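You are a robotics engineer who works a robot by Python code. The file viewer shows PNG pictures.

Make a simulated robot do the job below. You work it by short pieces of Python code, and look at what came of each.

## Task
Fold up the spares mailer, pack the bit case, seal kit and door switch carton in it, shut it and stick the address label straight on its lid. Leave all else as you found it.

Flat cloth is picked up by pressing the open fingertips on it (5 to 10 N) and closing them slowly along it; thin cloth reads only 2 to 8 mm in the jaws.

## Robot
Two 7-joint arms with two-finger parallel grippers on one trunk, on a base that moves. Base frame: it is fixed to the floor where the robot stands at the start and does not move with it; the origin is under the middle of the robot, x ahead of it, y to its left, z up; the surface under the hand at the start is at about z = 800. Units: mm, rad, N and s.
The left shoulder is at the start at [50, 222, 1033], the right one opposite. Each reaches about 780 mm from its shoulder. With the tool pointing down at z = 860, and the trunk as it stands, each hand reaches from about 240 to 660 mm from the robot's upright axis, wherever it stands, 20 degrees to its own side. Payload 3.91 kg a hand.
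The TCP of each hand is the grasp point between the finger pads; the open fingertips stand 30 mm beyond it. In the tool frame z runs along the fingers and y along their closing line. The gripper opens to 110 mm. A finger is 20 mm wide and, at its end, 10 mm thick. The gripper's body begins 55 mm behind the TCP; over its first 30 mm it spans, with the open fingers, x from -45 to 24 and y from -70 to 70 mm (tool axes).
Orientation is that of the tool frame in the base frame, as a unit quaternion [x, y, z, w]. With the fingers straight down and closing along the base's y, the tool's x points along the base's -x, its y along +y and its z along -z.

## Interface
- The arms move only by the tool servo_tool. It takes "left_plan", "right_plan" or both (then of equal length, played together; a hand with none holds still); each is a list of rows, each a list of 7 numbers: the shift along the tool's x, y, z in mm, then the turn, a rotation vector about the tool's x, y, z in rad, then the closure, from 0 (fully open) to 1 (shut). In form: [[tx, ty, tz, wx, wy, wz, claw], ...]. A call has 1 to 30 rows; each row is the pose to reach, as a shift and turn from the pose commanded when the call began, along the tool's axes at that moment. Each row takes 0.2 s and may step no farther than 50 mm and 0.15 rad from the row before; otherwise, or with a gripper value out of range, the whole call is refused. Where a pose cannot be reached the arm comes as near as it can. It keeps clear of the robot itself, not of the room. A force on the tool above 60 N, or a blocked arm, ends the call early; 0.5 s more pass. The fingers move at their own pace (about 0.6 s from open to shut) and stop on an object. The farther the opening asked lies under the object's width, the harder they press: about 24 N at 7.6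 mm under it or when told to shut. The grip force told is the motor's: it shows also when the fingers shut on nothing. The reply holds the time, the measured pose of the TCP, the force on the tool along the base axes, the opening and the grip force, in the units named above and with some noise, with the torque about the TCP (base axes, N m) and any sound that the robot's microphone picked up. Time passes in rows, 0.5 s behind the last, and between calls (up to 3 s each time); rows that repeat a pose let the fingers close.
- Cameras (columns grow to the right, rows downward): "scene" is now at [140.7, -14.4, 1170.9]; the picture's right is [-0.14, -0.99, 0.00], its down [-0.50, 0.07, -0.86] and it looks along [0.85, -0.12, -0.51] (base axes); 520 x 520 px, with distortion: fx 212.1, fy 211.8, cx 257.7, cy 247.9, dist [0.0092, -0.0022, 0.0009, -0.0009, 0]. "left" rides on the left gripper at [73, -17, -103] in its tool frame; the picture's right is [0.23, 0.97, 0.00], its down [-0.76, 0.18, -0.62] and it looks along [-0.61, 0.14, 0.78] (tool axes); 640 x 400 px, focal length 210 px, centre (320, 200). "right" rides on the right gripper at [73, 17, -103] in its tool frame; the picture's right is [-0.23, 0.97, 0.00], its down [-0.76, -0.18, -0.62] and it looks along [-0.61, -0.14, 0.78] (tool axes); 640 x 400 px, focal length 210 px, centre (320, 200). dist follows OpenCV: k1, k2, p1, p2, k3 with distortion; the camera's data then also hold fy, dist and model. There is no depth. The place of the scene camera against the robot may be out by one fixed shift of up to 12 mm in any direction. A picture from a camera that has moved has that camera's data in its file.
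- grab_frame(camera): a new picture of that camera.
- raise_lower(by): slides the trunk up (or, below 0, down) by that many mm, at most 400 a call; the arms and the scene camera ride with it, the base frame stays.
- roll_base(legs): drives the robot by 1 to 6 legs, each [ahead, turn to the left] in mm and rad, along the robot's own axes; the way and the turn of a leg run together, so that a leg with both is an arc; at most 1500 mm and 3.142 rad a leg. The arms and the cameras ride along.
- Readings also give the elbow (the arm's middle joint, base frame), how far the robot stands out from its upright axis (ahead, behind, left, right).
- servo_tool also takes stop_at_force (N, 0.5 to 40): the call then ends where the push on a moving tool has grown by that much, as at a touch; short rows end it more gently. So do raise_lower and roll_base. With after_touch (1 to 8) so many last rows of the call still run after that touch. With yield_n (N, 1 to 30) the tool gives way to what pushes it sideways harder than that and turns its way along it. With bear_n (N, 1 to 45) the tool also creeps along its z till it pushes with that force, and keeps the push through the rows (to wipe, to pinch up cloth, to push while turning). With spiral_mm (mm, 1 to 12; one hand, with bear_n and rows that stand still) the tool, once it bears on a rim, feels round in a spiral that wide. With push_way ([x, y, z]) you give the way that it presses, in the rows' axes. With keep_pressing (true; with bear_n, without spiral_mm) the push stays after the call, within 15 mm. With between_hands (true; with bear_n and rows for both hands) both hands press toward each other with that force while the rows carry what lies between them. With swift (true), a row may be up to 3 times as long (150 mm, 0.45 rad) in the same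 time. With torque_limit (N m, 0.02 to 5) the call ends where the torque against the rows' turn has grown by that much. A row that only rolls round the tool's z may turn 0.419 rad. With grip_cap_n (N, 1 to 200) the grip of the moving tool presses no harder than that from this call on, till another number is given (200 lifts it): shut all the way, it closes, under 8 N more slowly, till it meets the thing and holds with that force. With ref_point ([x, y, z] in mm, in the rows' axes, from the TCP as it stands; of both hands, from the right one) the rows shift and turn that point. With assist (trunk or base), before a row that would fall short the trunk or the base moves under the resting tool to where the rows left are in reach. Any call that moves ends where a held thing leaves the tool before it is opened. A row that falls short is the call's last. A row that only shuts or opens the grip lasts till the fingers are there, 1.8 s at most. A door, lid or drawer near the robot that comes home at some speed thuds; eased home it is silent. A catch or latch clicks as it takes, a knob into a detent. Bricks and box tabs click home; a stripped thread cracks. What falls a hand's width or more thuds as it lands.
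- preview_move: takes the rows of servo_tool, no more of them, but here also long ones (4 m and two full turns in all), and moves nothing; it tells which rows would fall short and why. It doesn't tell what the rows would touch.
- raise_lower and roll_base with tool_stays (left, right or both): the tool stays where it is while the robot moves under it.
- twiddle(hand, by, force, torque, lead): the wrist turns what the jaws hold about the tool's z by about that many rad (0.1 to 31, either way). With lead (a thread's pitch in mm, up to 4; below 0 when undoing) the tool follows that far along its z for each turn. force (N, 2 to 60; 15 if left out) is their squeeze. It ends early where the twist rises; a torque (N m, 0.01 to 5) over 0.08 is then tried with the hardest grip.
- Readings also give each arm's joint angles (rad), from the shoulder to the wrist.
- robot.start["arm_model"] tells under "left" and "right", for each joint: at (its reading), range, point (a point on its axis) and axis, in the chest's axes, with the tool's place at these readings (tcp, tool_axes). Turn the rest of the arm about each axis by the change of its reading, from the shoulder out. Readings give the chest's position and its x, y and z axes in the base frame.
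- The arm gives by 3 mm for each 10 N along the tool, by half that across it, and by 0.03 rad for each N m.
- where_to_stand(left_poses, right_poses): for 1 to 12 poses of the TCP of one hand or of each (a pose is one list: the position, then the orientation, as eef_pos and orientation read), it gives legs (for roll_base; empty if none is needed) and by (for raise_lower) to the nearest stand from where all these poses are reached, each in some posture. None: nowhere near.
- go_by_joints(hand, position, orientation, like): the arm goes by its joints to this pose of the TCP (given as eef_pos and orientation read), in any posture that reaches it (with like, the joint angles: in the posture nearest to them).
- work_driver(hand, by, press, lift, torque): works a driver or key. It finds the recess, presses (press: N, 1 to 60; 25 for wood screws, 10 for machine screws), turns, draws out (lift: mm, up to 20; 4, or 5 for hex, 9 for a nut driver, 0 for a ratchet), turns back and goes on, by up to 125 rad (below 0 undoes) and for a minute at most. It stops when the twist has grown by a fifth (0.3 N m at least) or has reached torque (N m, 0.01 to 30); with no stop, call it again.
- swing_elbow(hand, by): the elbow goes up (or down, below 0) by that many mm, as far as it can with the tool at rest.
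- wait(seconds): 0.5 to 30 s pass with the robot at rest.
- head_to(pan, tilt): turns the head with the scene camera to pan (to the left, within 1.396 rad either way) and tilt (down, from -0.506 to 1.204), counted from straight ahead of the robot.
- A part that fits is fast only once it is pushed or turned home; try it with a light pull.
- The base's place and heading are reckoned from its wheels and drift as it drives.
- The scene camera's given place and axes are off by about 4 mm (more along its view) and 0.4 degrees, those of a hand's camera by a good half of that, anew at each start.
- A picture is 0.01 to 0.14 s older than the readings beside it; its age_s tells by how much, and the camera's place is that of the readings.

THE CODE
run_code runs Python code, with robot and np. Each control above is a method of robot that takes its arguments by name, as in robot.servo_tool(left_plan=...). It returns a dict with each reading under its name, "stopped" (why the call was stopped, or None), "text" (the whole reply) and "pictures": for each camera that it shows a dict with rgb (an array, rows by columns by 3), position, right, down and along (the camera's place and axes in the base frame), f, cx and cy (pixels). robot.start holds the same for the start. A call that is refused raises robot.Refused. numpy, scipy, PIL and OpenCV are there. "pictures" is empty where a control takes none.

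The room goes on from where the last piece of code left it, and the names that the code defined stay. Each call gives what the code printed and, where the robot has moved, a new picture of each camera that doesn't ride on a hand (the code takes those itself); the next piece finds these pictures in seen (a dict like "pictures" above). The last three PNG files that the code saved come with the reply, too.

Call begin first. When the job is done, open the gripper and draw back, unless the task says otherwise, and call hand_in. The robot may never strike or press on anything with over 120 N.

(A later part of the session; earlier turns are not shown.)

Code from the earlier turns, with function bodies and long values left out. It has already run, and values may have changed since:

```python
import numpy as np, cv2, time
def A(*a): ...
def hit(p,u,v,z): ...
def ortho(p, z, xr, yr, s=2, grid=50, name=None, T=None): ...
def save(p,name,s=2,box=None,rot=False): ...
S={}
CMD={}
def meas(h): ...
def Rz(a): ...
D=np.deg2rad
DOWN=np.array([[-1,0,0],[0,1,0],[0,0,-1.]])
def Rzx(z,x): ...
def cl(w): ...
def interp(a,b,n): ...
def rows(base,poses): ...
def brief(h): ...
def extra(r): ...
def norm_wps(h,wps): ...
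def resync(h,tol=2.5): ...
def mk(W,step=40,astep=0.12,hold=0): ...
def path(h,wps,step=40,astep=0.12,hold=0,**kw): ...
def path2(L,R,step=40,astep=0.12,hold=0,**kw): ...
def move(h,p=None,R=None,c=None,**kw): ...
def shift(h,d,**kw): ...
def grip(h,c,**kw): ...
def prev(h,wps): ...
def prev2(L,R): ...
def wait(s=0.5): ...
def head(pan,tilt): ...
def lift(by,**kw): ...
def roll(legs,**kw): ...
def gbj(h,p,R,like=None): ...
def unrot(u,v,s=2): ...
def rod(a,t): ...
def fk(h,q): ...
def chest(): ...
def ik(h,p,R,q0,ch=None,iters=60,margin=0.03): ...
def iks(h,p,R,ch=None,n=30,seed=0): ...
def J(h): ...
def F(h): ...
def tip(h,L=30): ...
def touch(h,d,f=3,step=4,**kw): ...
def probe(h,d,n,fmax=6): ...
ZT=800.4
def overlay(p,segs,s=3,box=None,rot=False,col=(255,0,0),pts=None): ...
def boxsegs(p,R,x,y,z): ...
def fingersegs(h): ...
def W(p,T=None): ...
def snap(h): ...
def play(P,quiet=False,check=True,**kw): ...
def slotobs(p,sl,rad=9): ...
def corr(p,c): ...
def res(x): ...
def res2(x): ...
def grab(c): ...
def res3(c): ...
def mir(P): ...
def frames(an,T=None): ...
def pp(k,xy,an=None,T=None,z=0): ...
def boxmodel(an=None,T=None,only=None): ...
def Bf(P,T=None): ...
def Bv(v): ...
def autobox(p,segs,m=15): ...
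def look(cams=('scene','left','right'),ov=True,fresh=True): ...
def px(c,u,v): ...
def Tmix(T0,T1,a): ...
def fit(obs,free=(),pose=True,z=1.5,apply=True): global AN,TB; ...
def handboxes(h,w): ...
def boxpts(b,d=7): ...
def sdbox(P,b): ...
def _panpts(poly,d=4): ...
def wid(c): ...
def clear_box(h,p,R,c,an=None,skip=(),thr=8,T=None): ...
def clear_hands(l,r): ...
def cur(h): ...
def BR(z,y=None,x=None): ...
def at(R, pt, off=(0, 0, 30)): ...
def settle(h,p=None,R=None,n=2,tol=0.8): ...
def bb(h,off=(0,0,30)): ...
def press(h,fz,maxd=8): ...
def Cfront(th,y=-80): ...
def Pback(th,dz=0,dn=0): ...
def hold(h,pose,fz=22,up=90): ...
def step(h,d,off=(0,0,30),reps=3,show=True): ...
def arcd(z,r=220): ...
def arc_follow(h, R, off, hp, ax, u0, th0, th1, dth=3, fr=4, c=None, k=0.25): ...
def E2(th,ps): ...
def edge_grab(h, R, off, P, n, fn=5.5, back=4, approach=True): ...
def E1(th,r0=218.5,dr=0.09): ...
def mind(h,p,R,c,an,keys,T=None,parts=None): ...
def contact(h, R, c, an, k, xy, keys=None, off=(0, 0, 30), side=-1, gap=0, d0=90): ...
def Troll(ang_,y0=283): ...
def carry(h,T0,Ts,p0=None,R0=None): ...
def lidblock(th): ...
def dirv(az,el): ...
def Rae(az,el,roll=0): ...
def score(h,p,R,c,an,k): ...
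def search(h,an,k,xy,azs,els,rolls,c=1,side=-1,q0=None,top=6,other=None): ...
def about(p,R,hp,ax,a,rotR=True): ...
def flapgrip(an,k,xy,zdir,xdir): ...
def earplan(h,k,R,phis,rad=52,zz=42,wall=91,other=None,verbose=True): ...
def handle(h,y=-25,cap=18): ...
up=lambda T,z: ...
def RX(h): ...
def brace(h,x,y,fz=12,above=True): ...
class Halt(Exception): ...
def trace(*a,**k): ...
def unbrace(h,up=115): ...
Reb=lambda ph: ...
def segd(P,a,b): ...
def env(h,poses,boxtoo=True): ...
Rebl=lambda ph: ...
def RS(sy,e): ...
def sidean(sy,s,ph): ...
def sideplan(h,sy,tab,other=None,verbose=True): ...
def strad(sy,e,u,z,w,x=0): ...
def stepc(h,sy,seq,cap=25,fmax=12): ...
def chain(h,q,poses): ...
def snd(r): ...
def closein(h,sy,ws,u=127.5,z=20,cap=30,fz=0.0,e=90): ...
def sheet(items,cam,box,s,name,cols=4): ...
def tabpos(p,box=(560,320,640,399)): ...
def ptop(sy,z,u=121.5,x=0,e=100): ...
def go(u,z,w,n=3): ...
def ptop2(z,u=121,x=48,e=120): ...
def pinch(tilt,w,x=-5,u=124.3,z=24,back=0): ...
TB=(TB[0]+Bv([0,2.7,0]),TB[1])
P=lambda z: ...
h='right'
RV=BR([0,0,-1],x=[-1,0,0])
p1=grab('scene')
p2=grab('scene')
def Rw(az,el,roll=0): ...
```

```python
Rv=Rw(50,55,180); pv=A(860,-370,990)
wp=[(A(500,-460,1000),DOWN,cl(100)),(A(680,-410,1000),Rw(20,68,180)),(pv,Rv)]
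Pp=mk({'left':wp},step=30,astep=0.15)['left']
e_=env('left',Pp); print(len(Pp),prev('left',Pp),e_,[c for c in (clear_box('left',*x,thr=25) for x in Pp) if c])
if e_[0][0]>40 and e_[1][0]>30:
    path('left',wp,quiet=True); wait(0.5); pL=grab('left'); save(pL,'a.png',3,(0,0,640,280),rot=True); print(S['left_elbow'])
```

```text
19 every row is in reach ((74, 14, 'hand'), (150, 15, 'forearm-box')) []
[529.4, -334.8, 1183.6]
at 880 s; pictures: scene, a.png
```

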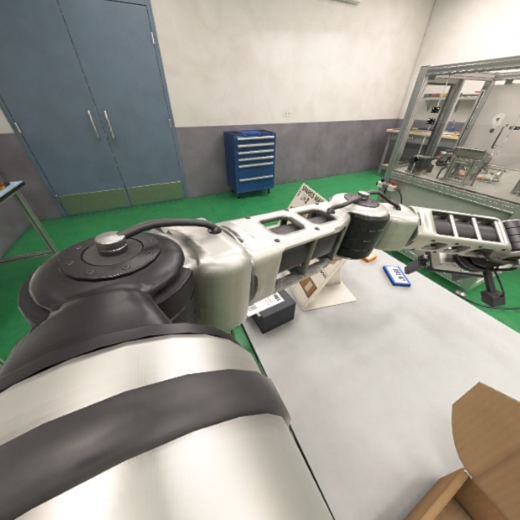

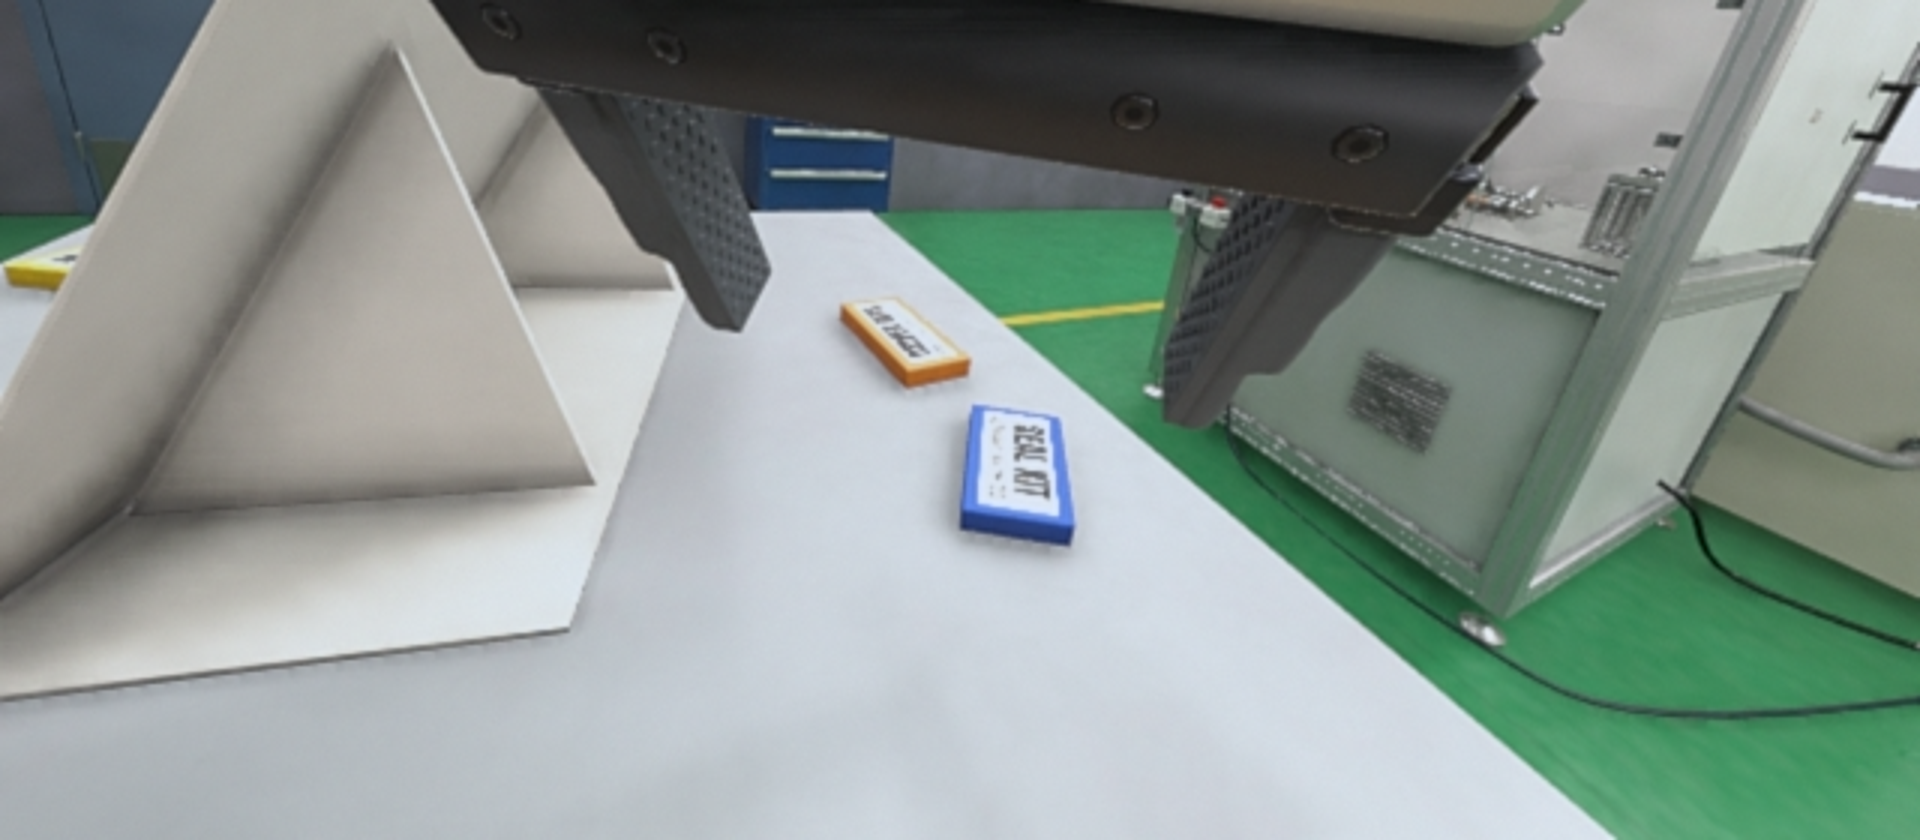

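```python
def a3(u,v): return (639.5-(u+0.5)/3,279.5-(v+0.5)/3)
for n,(u,v,z) in dict(cellfoot1=(1482,632,0),cellfoot2=(1155,393,0),cellfoot3=(1665,524,0),cab=(1695,497,0),cable1=(1700,714,0),cable2=(1915,700,0),farcorner=(872,211,ZT),faredge=(1615,838,ZT),yl1=(1005,322,0),
   sealb1=(961,529,ZT),sealb2=(1071,545,ZT),orb1=(908,387,ZT),orb2=(968,376,ZT),orb3=(840,318,ZT),foot1=(567,629,ZT),foot2=(683,288,ZT),yel=(10,285,ZT)).items():
    print(n,np.round(hit(pL,*a3(u,v),z)))
ortho(pL,ZT+17,(900,1150),(-330,60),s=4,grid=50,name='a.png')
head(0.1,0.45); wait(0.5); p1=grab('scene'); ortho(p1,0,(1000,3400),(-2200,1200),s=0.4,grid=200,name='b.png'); save(p1,'c.png',2)
print(robot.start['text'][-1500:])
```

```text
cellfoot1 [2396. -195.    0.]
cellfoot2 [2431.  771.    0.]
cellfoot3 [3417. -254.    0.]
cab [3733. -254.    0.]
cable1 [2606. -475.    0.]
cable2 [3145. -684.    0.]
farcorner [1132.  299.  800.]
faredge [1098. -473.  800.]
yl1 [2224. 1387.    0.]
sealb1 [ 953. -262.  800.]
sealb2 [1001. -292.  800.]
orb1 [ 985. -130.  800.]
orb2 [1035. -129.  800.]
orb3 [976. -13. 800.]
foot1 [ 784. -251.  800.]
foot2 [865.  75. 800.]
yel [466. 159. 800.]
t: 0.0
left_eef_pos: [394.1, 91.1, 1082.6]
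left_orientation: [-0.001, 1.0, 0.0, 0.0]
left_contact_force: [0.1, -0.1, 0.6]
left_wrist_torque: [-0.03, 0.0, 0.02]
left_width: 109.9
left_finger_force: 0.0
left_joint angles: [1.96, 0.449, -1.267, 1.59, -1.173, 2.011, -1.852]
left_elbow: [306.2, 335.4, 1146.9]
right_eef_pos: [378.4, -270.4, 1026.4]
right_orientation: [0.0, 1.0, 0.0, -0.001]
right_contact_force: [-0.6, -0.6, 0.5]
right_wrist_torque: [-0.02, -0.01, 0.0]
right_width: 110.2
right_finger_force: 0.1
right_joint angles: [-0.33, 2.354, 0.579, 1.869, -0.836, 1.468, -2.522]
right_elbow: [136.4, -425.2, 1235.1]
trunk travel left (down, up): [-275.0, 207.0]
robot x, y, heading: [-1.9, 0.8, 0.003]
stands out: [438.0, 293.0, 402.0, 500.0]
chest position: [0.1, -0.7, 1032.8]
chest axes: [[1.0, 0.0, 0.0], [0.0, 1.0, 0.0], [0.0, 0.0, 1.0]]
head pan, tilt: [-0.141, 0.531]
at 882 s; pictures: scene, a.png, b.png, c.png
```

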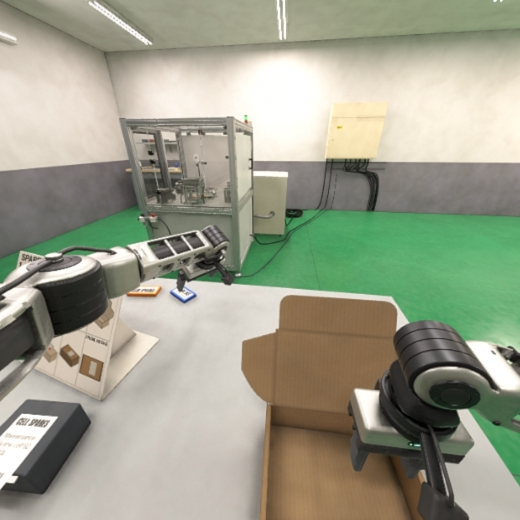

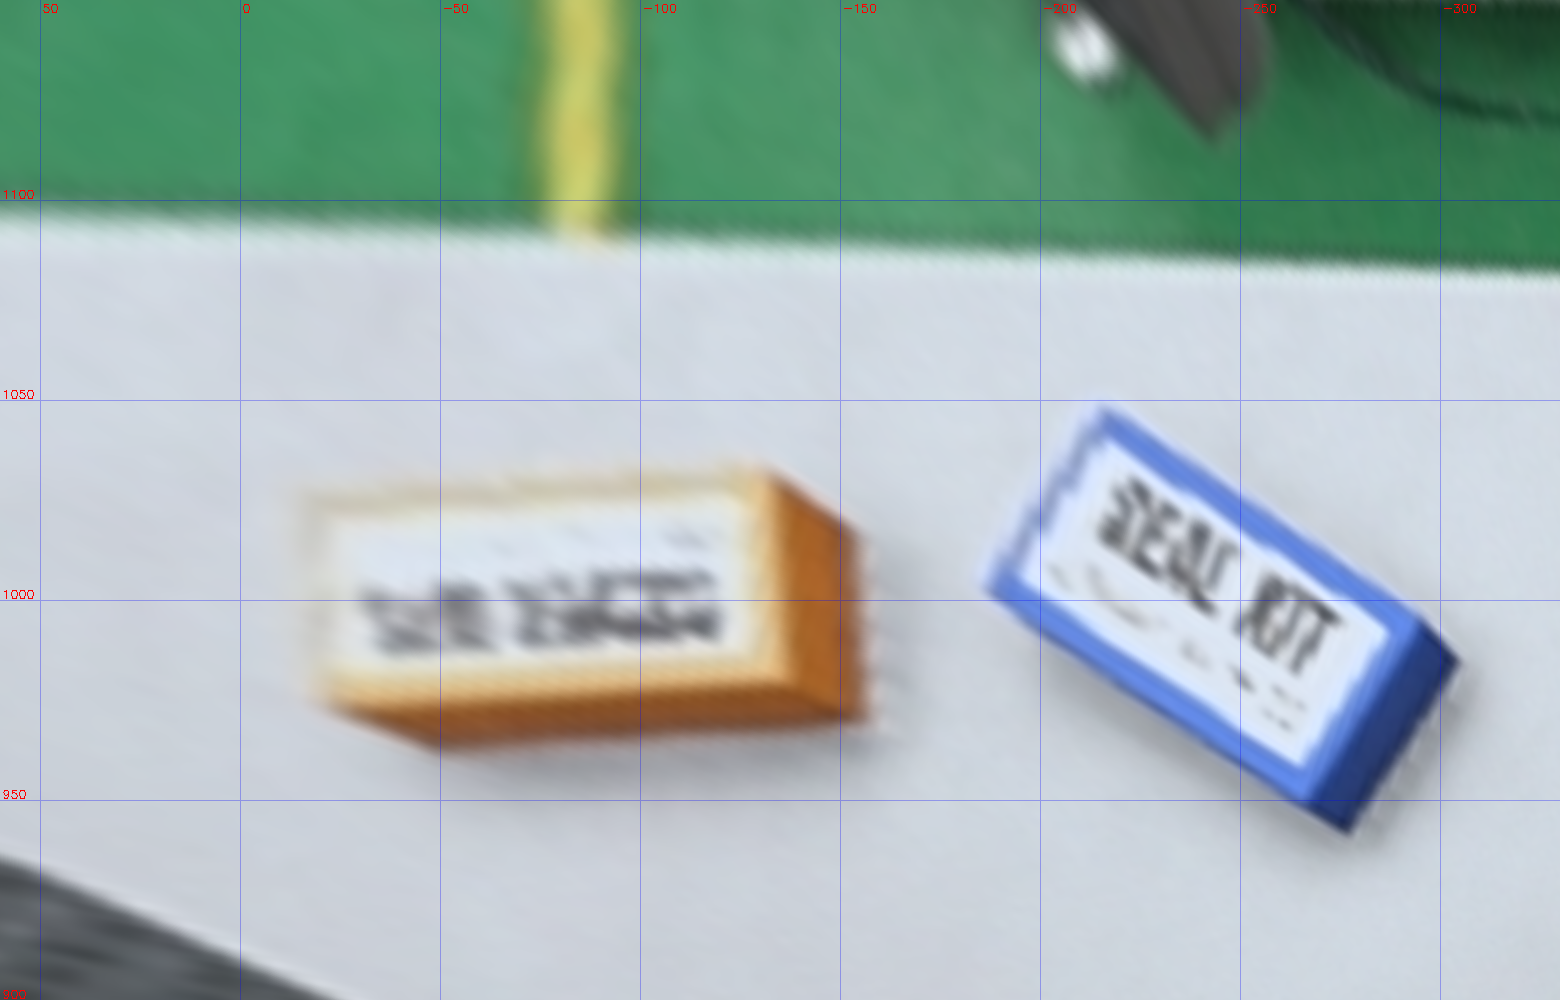

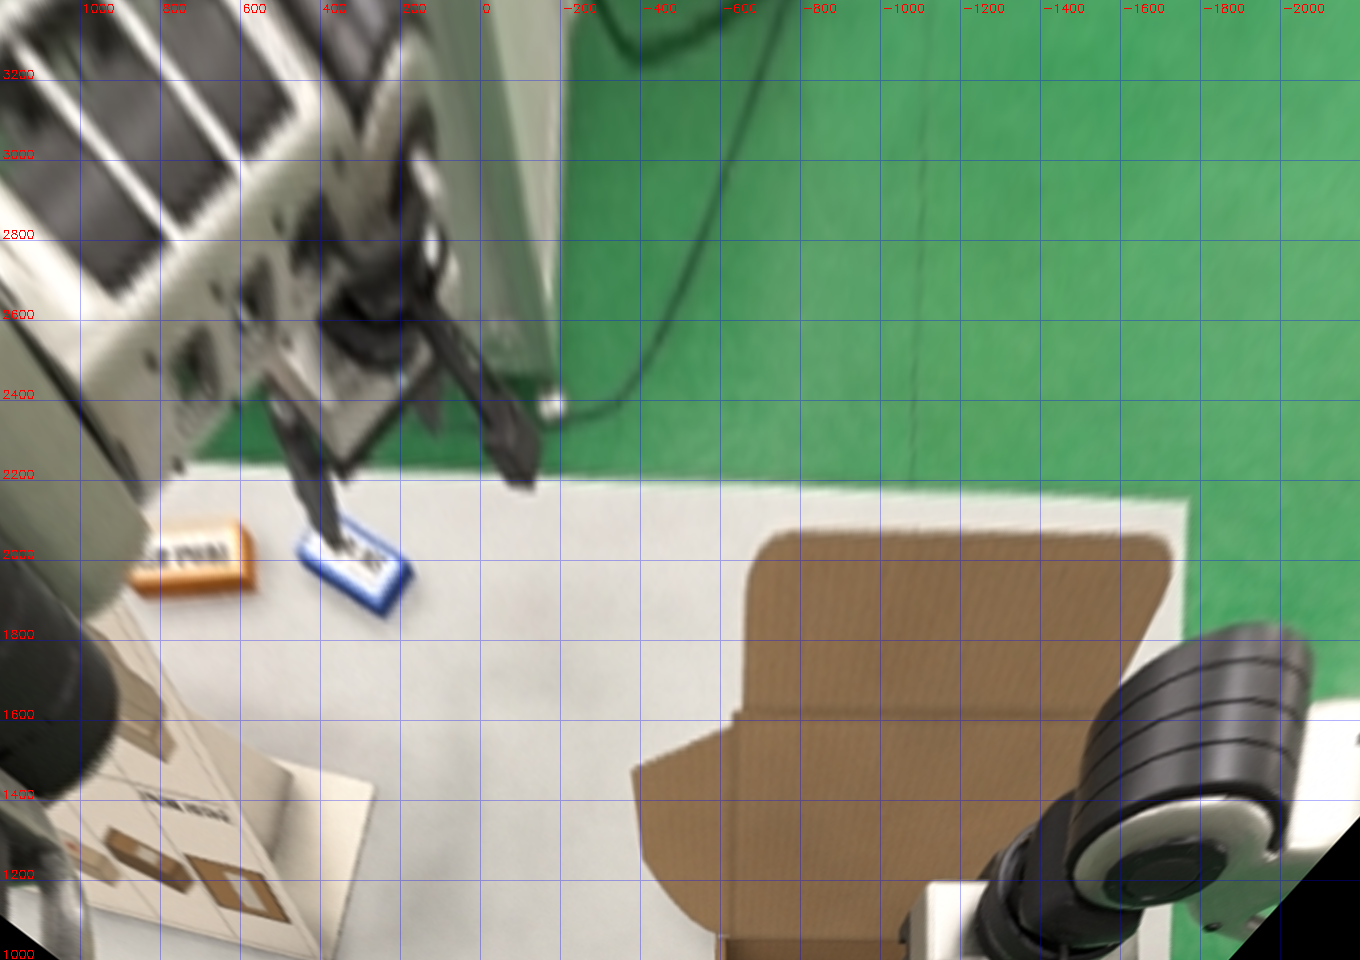

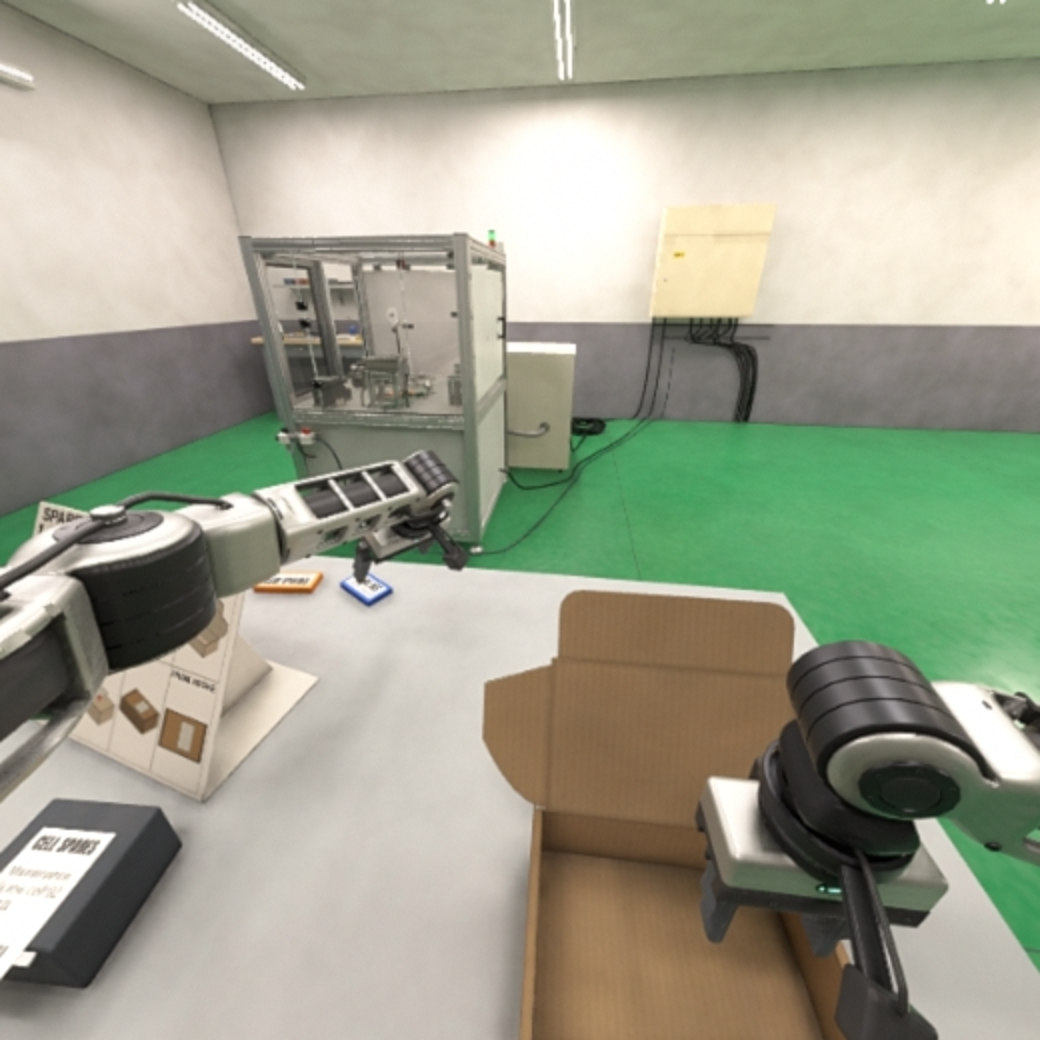

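```python
path('left',[(A(680,-410,1000),Rw(20,68,180)),(A(520,-450,1000),Rz(0.3)@DOWN,cl(90))],quiet=True)
path('right',[(A(505,-790,1000),DOWN,cl(90))],quiet=True)
print(J('left'),J('right'),S['stands out'],S['left_elbow'],S['right_elbow'])
TB_home=TB
roll([[-260,0]])
head(-1.3,0.55); wait(0.5); p1=grab('scene'); save(p1,'a.png',2); print(S['stands out'])
```

```text
[ 1.436  0.871 -1.527  2.248 -1.677  1.585 -1.459] [ 1.094  0.895 -1.145  2.3    1.377 -1.799  1.312] [379.0, 293.0, 497.0, 510.0] [440.7, -175.3, 1188.1] [417.7, -1053.8, 1131.2]
 None [-80.5, -610.4, -0.005]
[379.0, 293.0, 497.0, 510.0]
at 890 s; pictures: scene, a.png
```

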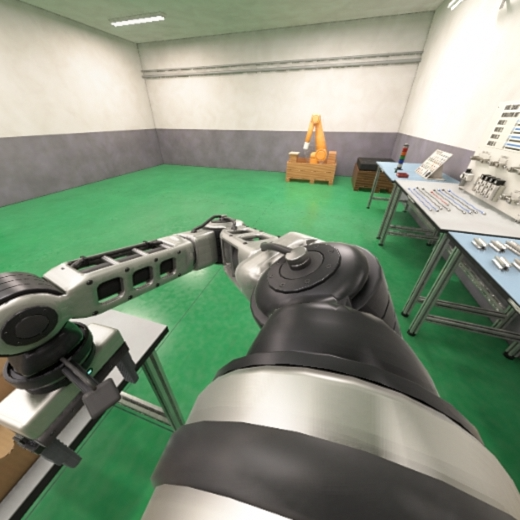

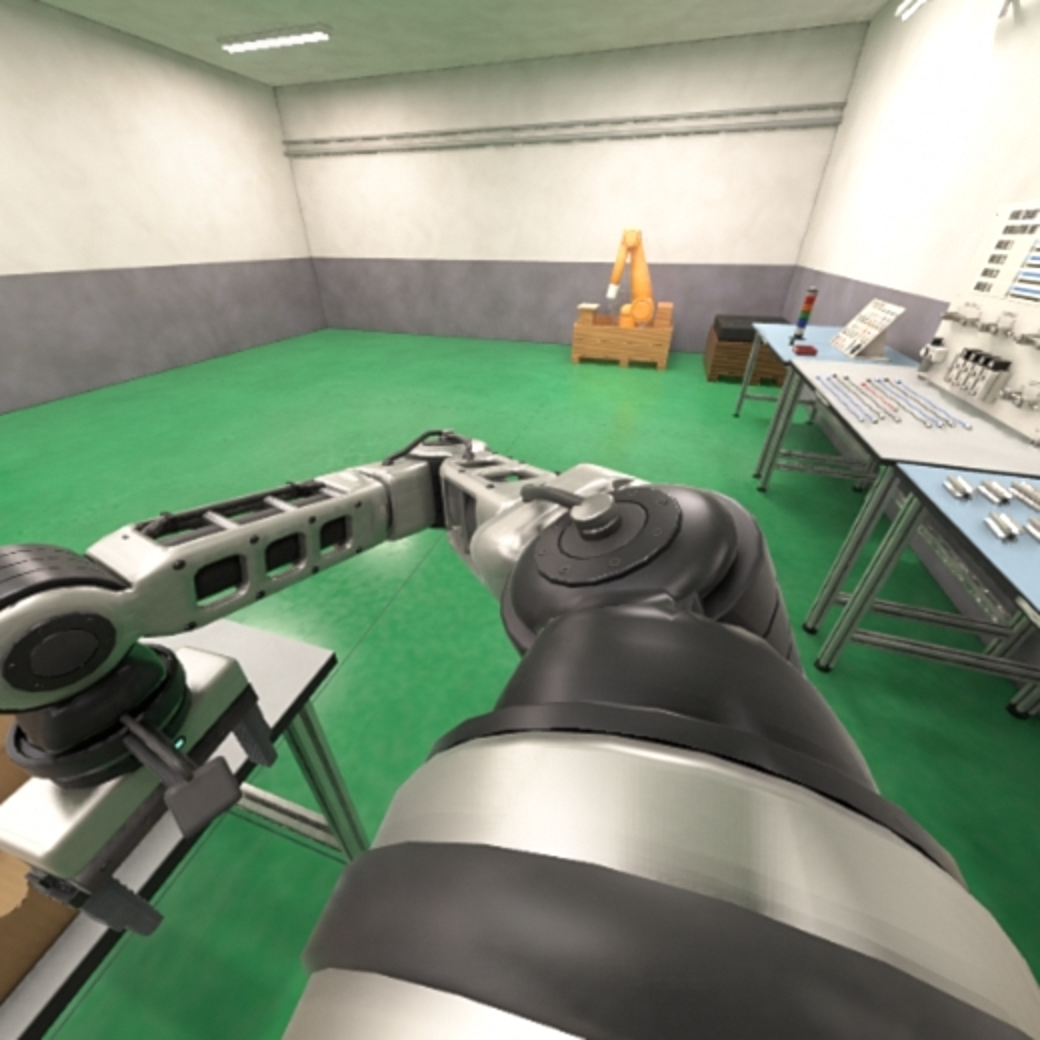

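```python
def pose_(): return A(S['robot x, y, heading'])
def wrap(a): return (a+np.pi)%(2*np.pi)-np.pi
def turn_to(th,tol=0.015):
    for i in range(3):
        e=wrap(th-pose_()[2])
        if abs(e)<tol: break
        r=roll([[0,float(e)]])
        if r['stopped']: raise Halt(r['stopped'])
def drive_to(x,y,back=False):
    for i in range(3):
        p=pose_(); d=A(x,y)-p[:2]; L=np.linalg.norm(d)
        if L<60 and i>0: break
        turn_to(np.arctan2(d[1],d[0])+(np.pi if back else 0))
        r=roll([[float(min(L,1500))*(-1 if back else 1),0]])
        if r['stopped']: raise Halt(r['stopped'])
head(0,0.6)
drive_to(-60,-1680); drive_to(1400,-1680)
head(1.0,0.55); wait(0.5); save(grab('scene'),'a.png',2)
```

```text
None [-79.0, -610.2, -1.573]
 None [-75.7, -607.9, -1.55]
 None [-30.9, -1688.3, -1.519]
 None [-28.1, -1689.6, -0.016]
 None [-31.0, -1686.9, 0.01]
 None [1434.4, -1656.6, 0.038]
at 917 s; pictures: scene, a.png
```

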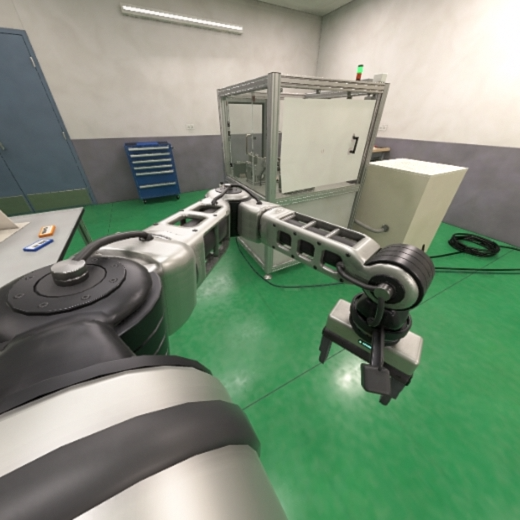

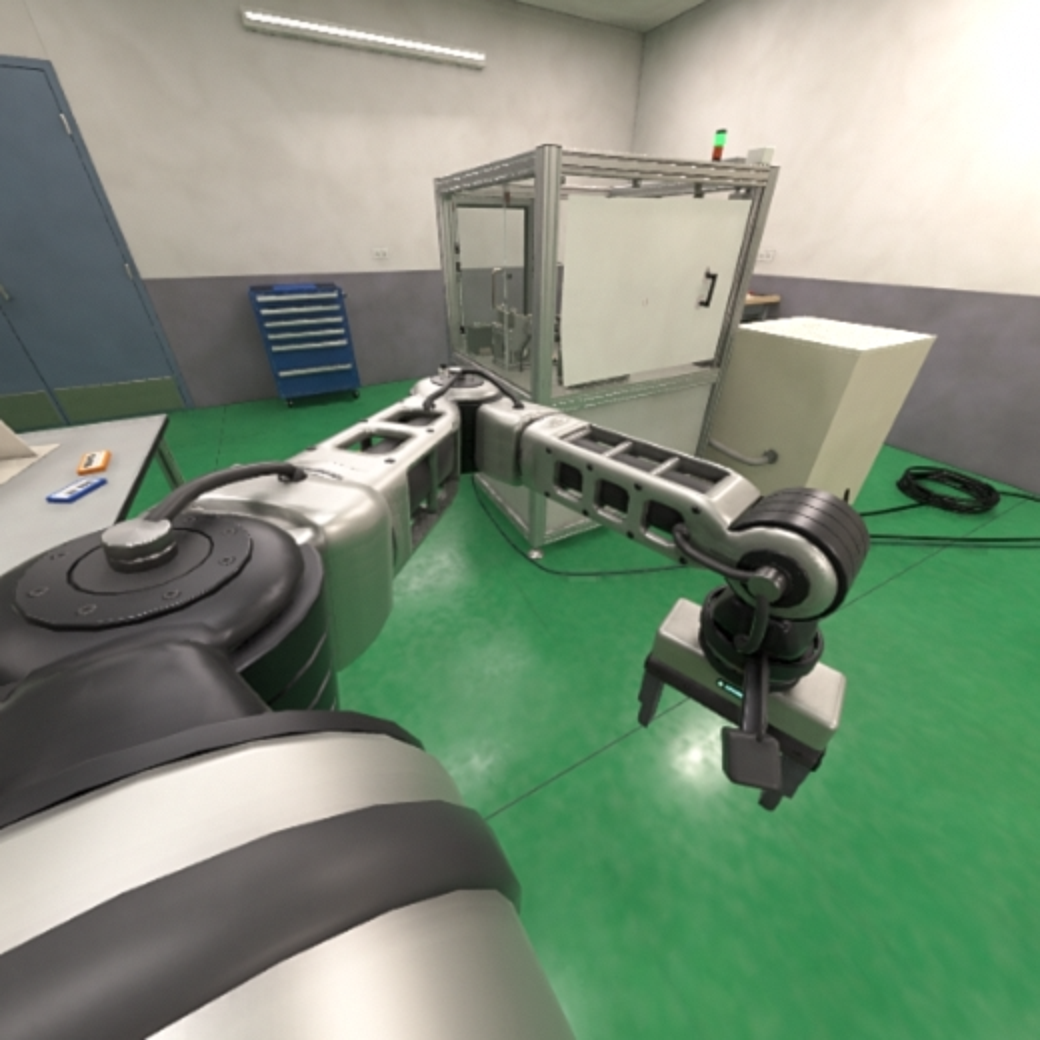

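```python
p1=grab('scene'); print(np.round(hit(p1,534/2,556/2,0)),np.round(hit(p1,167/2,414/2,ZT)),np.round(hit(p1,77/2,489/2,ZT+12)))
head(0,0.6)
drive_to(1620,-170); turn_to(np.pi)
wait(0.5); p1=grab('scene'); save(p1,'a.png',2)
```

```text
[2429. -221.    0.] [1205.  280.  800.] [1073. -260.  812.]
 None [1434.7, -1655.5, 1.445]
 None [1648.2, -120.5, 1.41]
 None [1643.3, -120.6, -3.14]
at 936 s; pictures: scene, a.png
```

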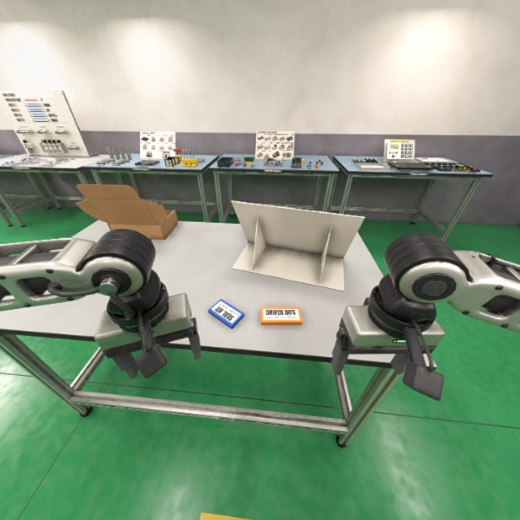

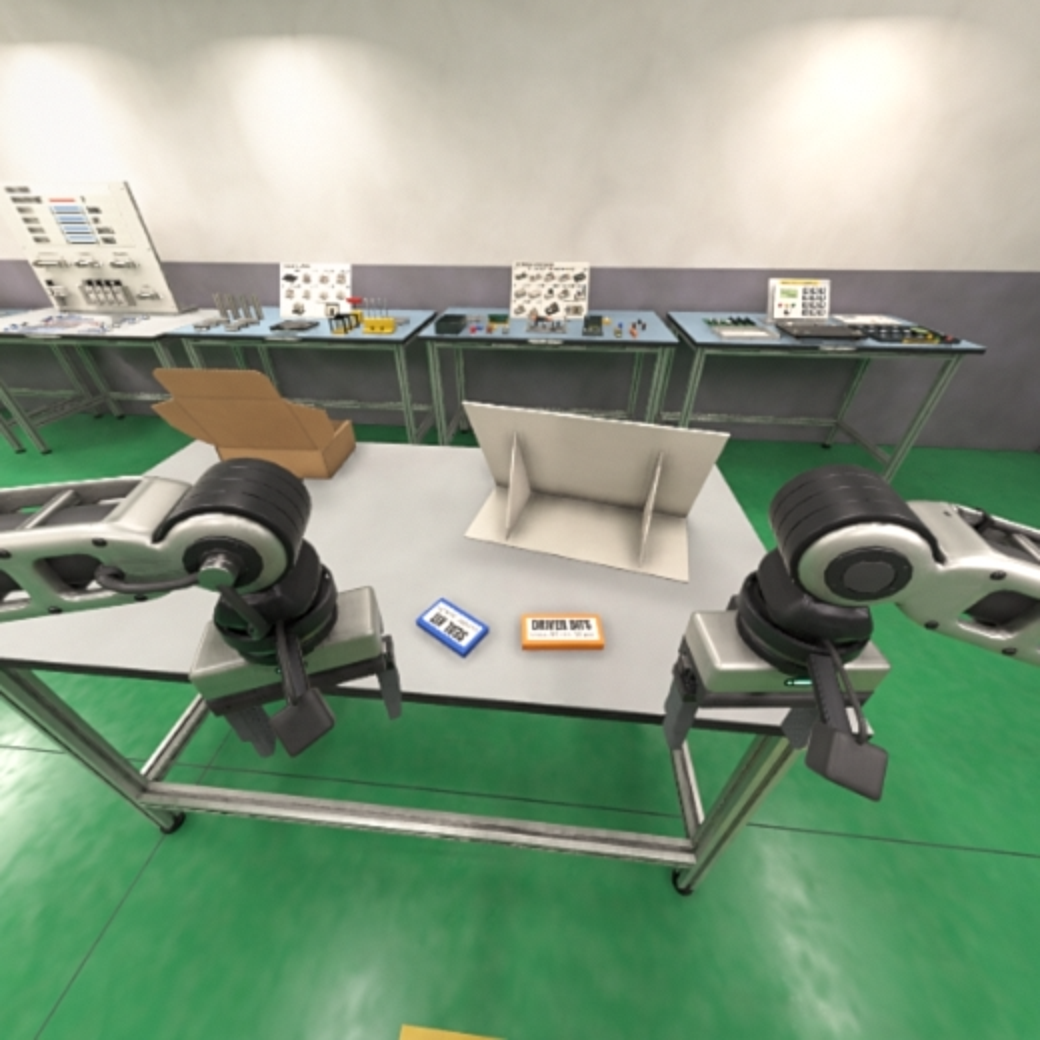

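```python
for n,(u,v,z) in dict(bits=(562,627,ZT+20),seal=(453,623,ZT+15),edge1=(420,692,ZT),edge2=(660,715,ZT),foot1=(172,826,10),foot2=(684,888,10),rail1=(300,812,170),rail2=(600,852,170),cardtopL=(464,403,1068),cardtopR=(728,434,1068),footL=(466,537,ZT),footR=(688,580,ZT)).items():
    print(n,np.round(hit(p1,u/2,v/2,z)))
print(S['stands out'],S['robot x, y, heading'],S['chest position'])
head(0,1.2); wait(0.5); p2=grab('scene'); save(p2,'a.png',2)
```

```text
bits [1091.  -50.  820.]
seal [1079. -213.  815.]
edge1 [1180. -246.  800.]
edge2 [1211.   65.  800.]
foot1 [ 1071. -1001.    10.]
foot2 [1193.  278.   10.]
rail1 [1097. -617.  170.]
rail2 [1171.   67.  170.]
cardtopL [ 838. -204. 1068.]
cardtopR [ 951.  183. 1068.]
footL [ 861. -216.  800.]
footR [975. 180. 800.]
[379.0, 293.0, 497.0, 510.0] [1643.3, -120.7, -3.14] [1645.4, -120.7, 1216.3]
at 937 s; pictures: scene, a.png
```

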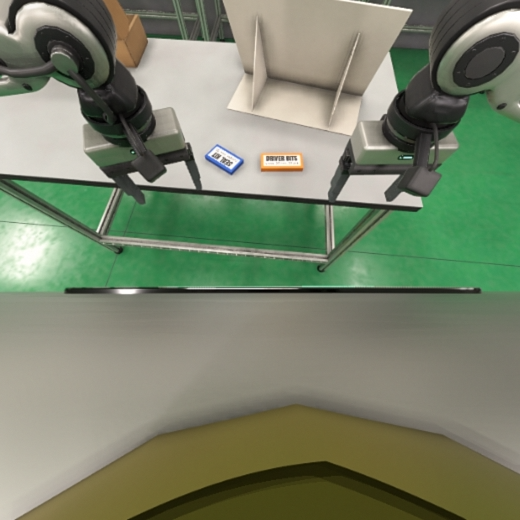

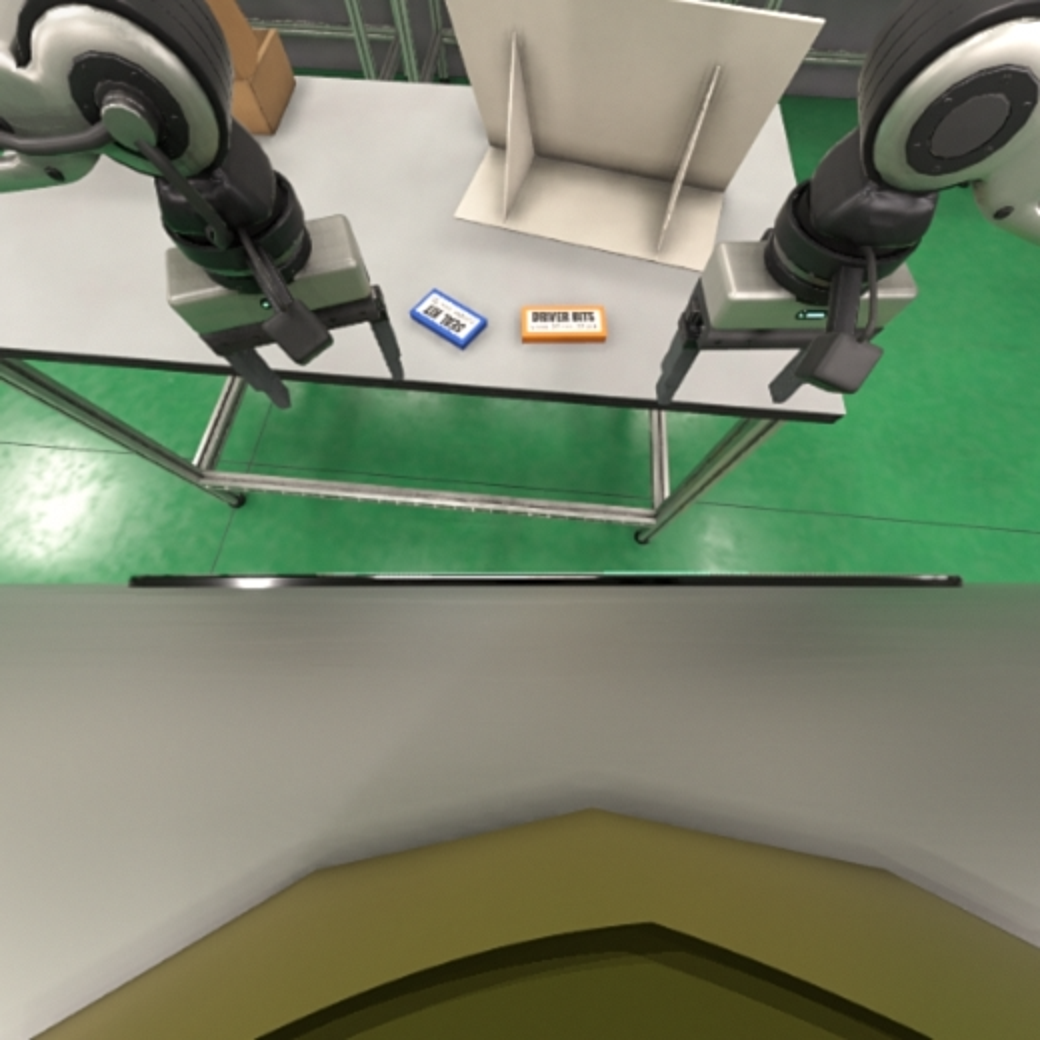

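```python
head(0,0.85); roll([[70,0]]); wait(0.5); p1=grab('scene')
ortho(p1,ZT+18,(1000,1170),(-300,40),s=4,grid=20,name='a.png')
print(S["right joints allow a turn about the tool's z of"],S["left joints allow a turn about the tool's z of"],J('left'),J('right'))
def Ryaw(a): return Rz(D(a))@DOWN   # camera lies toward azimuth a+180; closing line along a+90
for a in (90,270):
    cur_a=np.rad2deg(np.arctan2(-CMD['right'][1][1,0],-CMD['right'][1][0,0]))%360
    print(a,cur_a,prev('right',[(A(1150,0,980),Ryaw((a+cur_a)/2)),(A(1091,-50,920),Ryaw(a)),(A(1091,-50,835),Ryaw(a))]))
```

```text
None [1571.5, -119.3, -3.141]
[1.745, -4.189] [1.396, -4.363] [ 1.435  0.873 -1.525  2.248 -1.677  1.585 -1.459] [ 1.093  0.895 -1.145  2.3    1.375 -1.799  1.312]
90 180.4580163692819 every row is in reach
270 180.4580163692819 every row is in reach
at 941 s; pictures: scene, a.png
```

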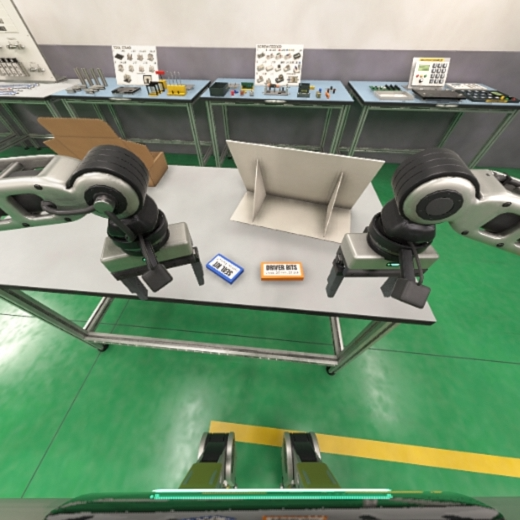

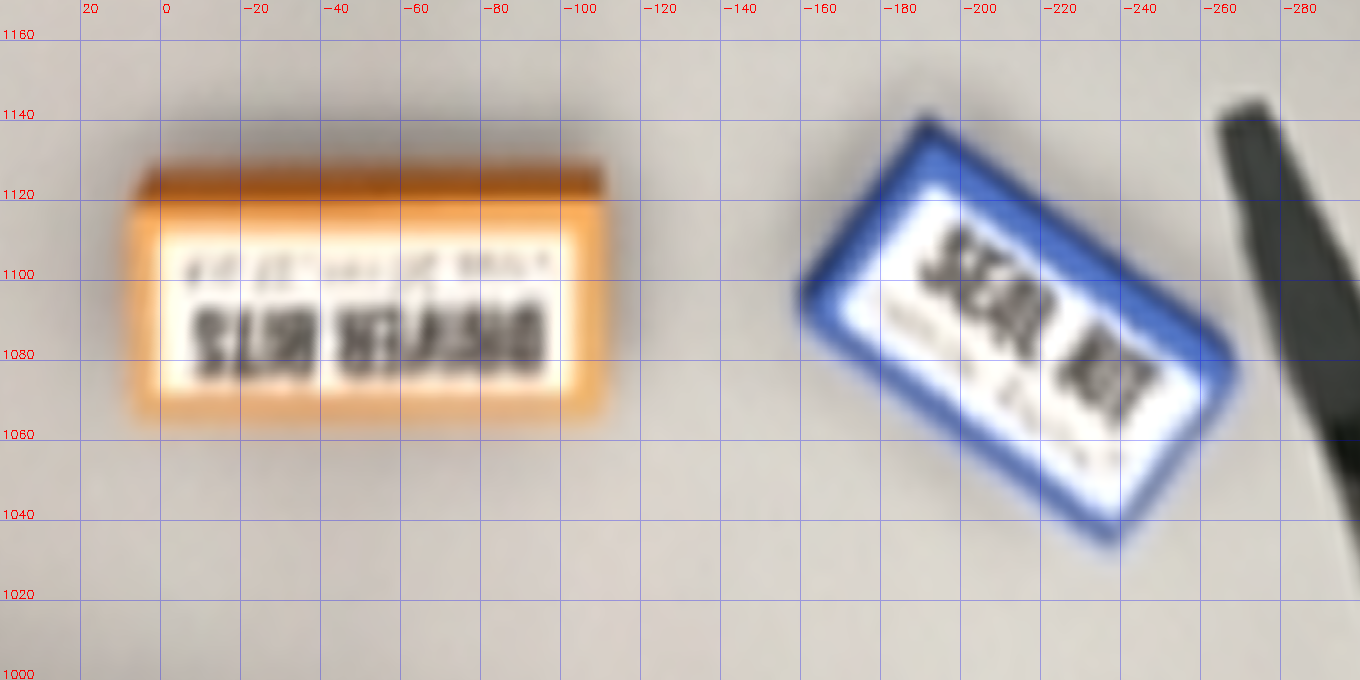

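```python
path('right',[(A(1150,0,980),Ryaw(225),cl(85)),(A(1092,-52,890),Ryaw(270))],quiet=True); settle('right'); wait(0.5)
pR=grab('right'); ortho(pR,ZT+20,(1030,1150),(-130,30),s=6,grid=10,name='a.png'); save(pR,'b.png',2,(0,0,640,280),rot=True); print(meas('right')[0])
```

```text
[1093.8  -53.1  890.1]
at 946 s; pictures: scene, a.png, b.png
```

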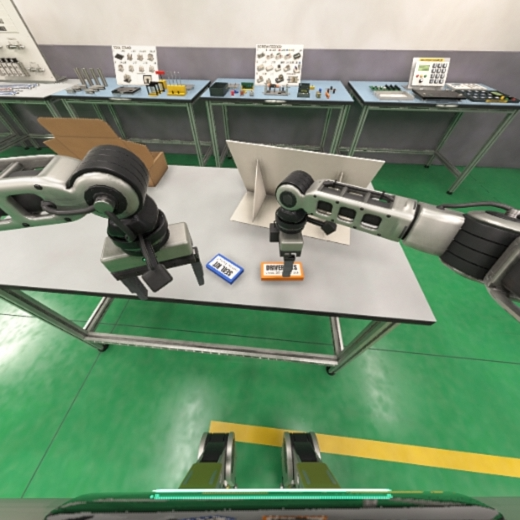

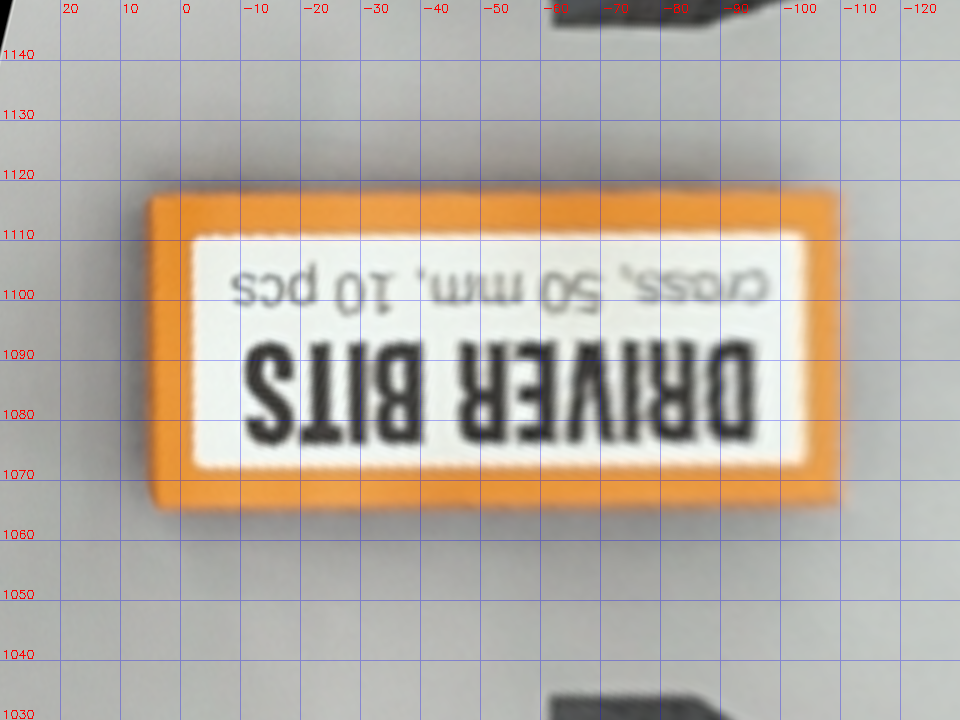

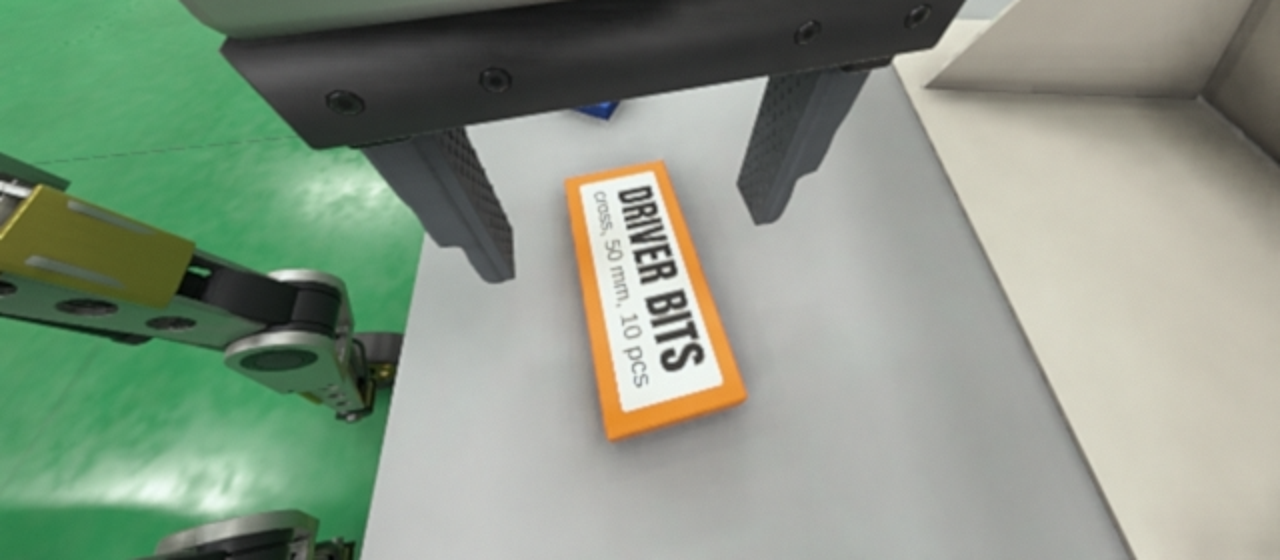

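```python
path('right',[(A(1092,-53,ZT+34),Ryaw(270.5),cl(72))],step=20,quiet=True); settle('right')
grip('right',1,grip_cap_n=200); GB=meas('right'); 
shift('right',[0,0,40],step=15); print(S['right_width'])
path('right',[(A(1130,0,960),Ryaw(240)),(A(1240,60,1000),Ryaw(180))],quiet=True); print(brief('right'))
path('left',[(A(1160,-240,970),Ryaw(215),cl(85)),(A(1084,-214,890),Ryaw(234))],quiet=True); settle('left'); wait(0.5)
pL=grab('left'); ortho(pL,ZT+15,(1010,1160),(-290,-140),s=6,grid=10,name='a.png'); save(grab('right'),'b.png',2,(0,0,640,280),rot=True); print(meas('left')[0])
```

```text
R p=[1094.3  -51.3  833.3] err=[ 2.3  1.7 -1.1] aerr=0.007 F=[0.8, 0.2, -0.1] T=[-0.02, 0.01, 0.01] w=54.4 g=24.2
R p=[1093.9  -50.4  873.1] err=[ 1.9  2.6 -1.3] aerr=0.007 F=[0.2, 0.4, -1.4] T=[0.03, -0.01, 0.02] w=54.4 g=23.2
54.4
R p=[1133.3    3.7  958.2] err=[0. 0. 0.] aerr=0.000 F=[0.3, -0.1, 0.0] T=[0.0, 0.0, -0.01] w=0.0 g=18.8
[1083.  -213.3  890.3]
at 955 s; pictures: scene, a.png, b.png
```

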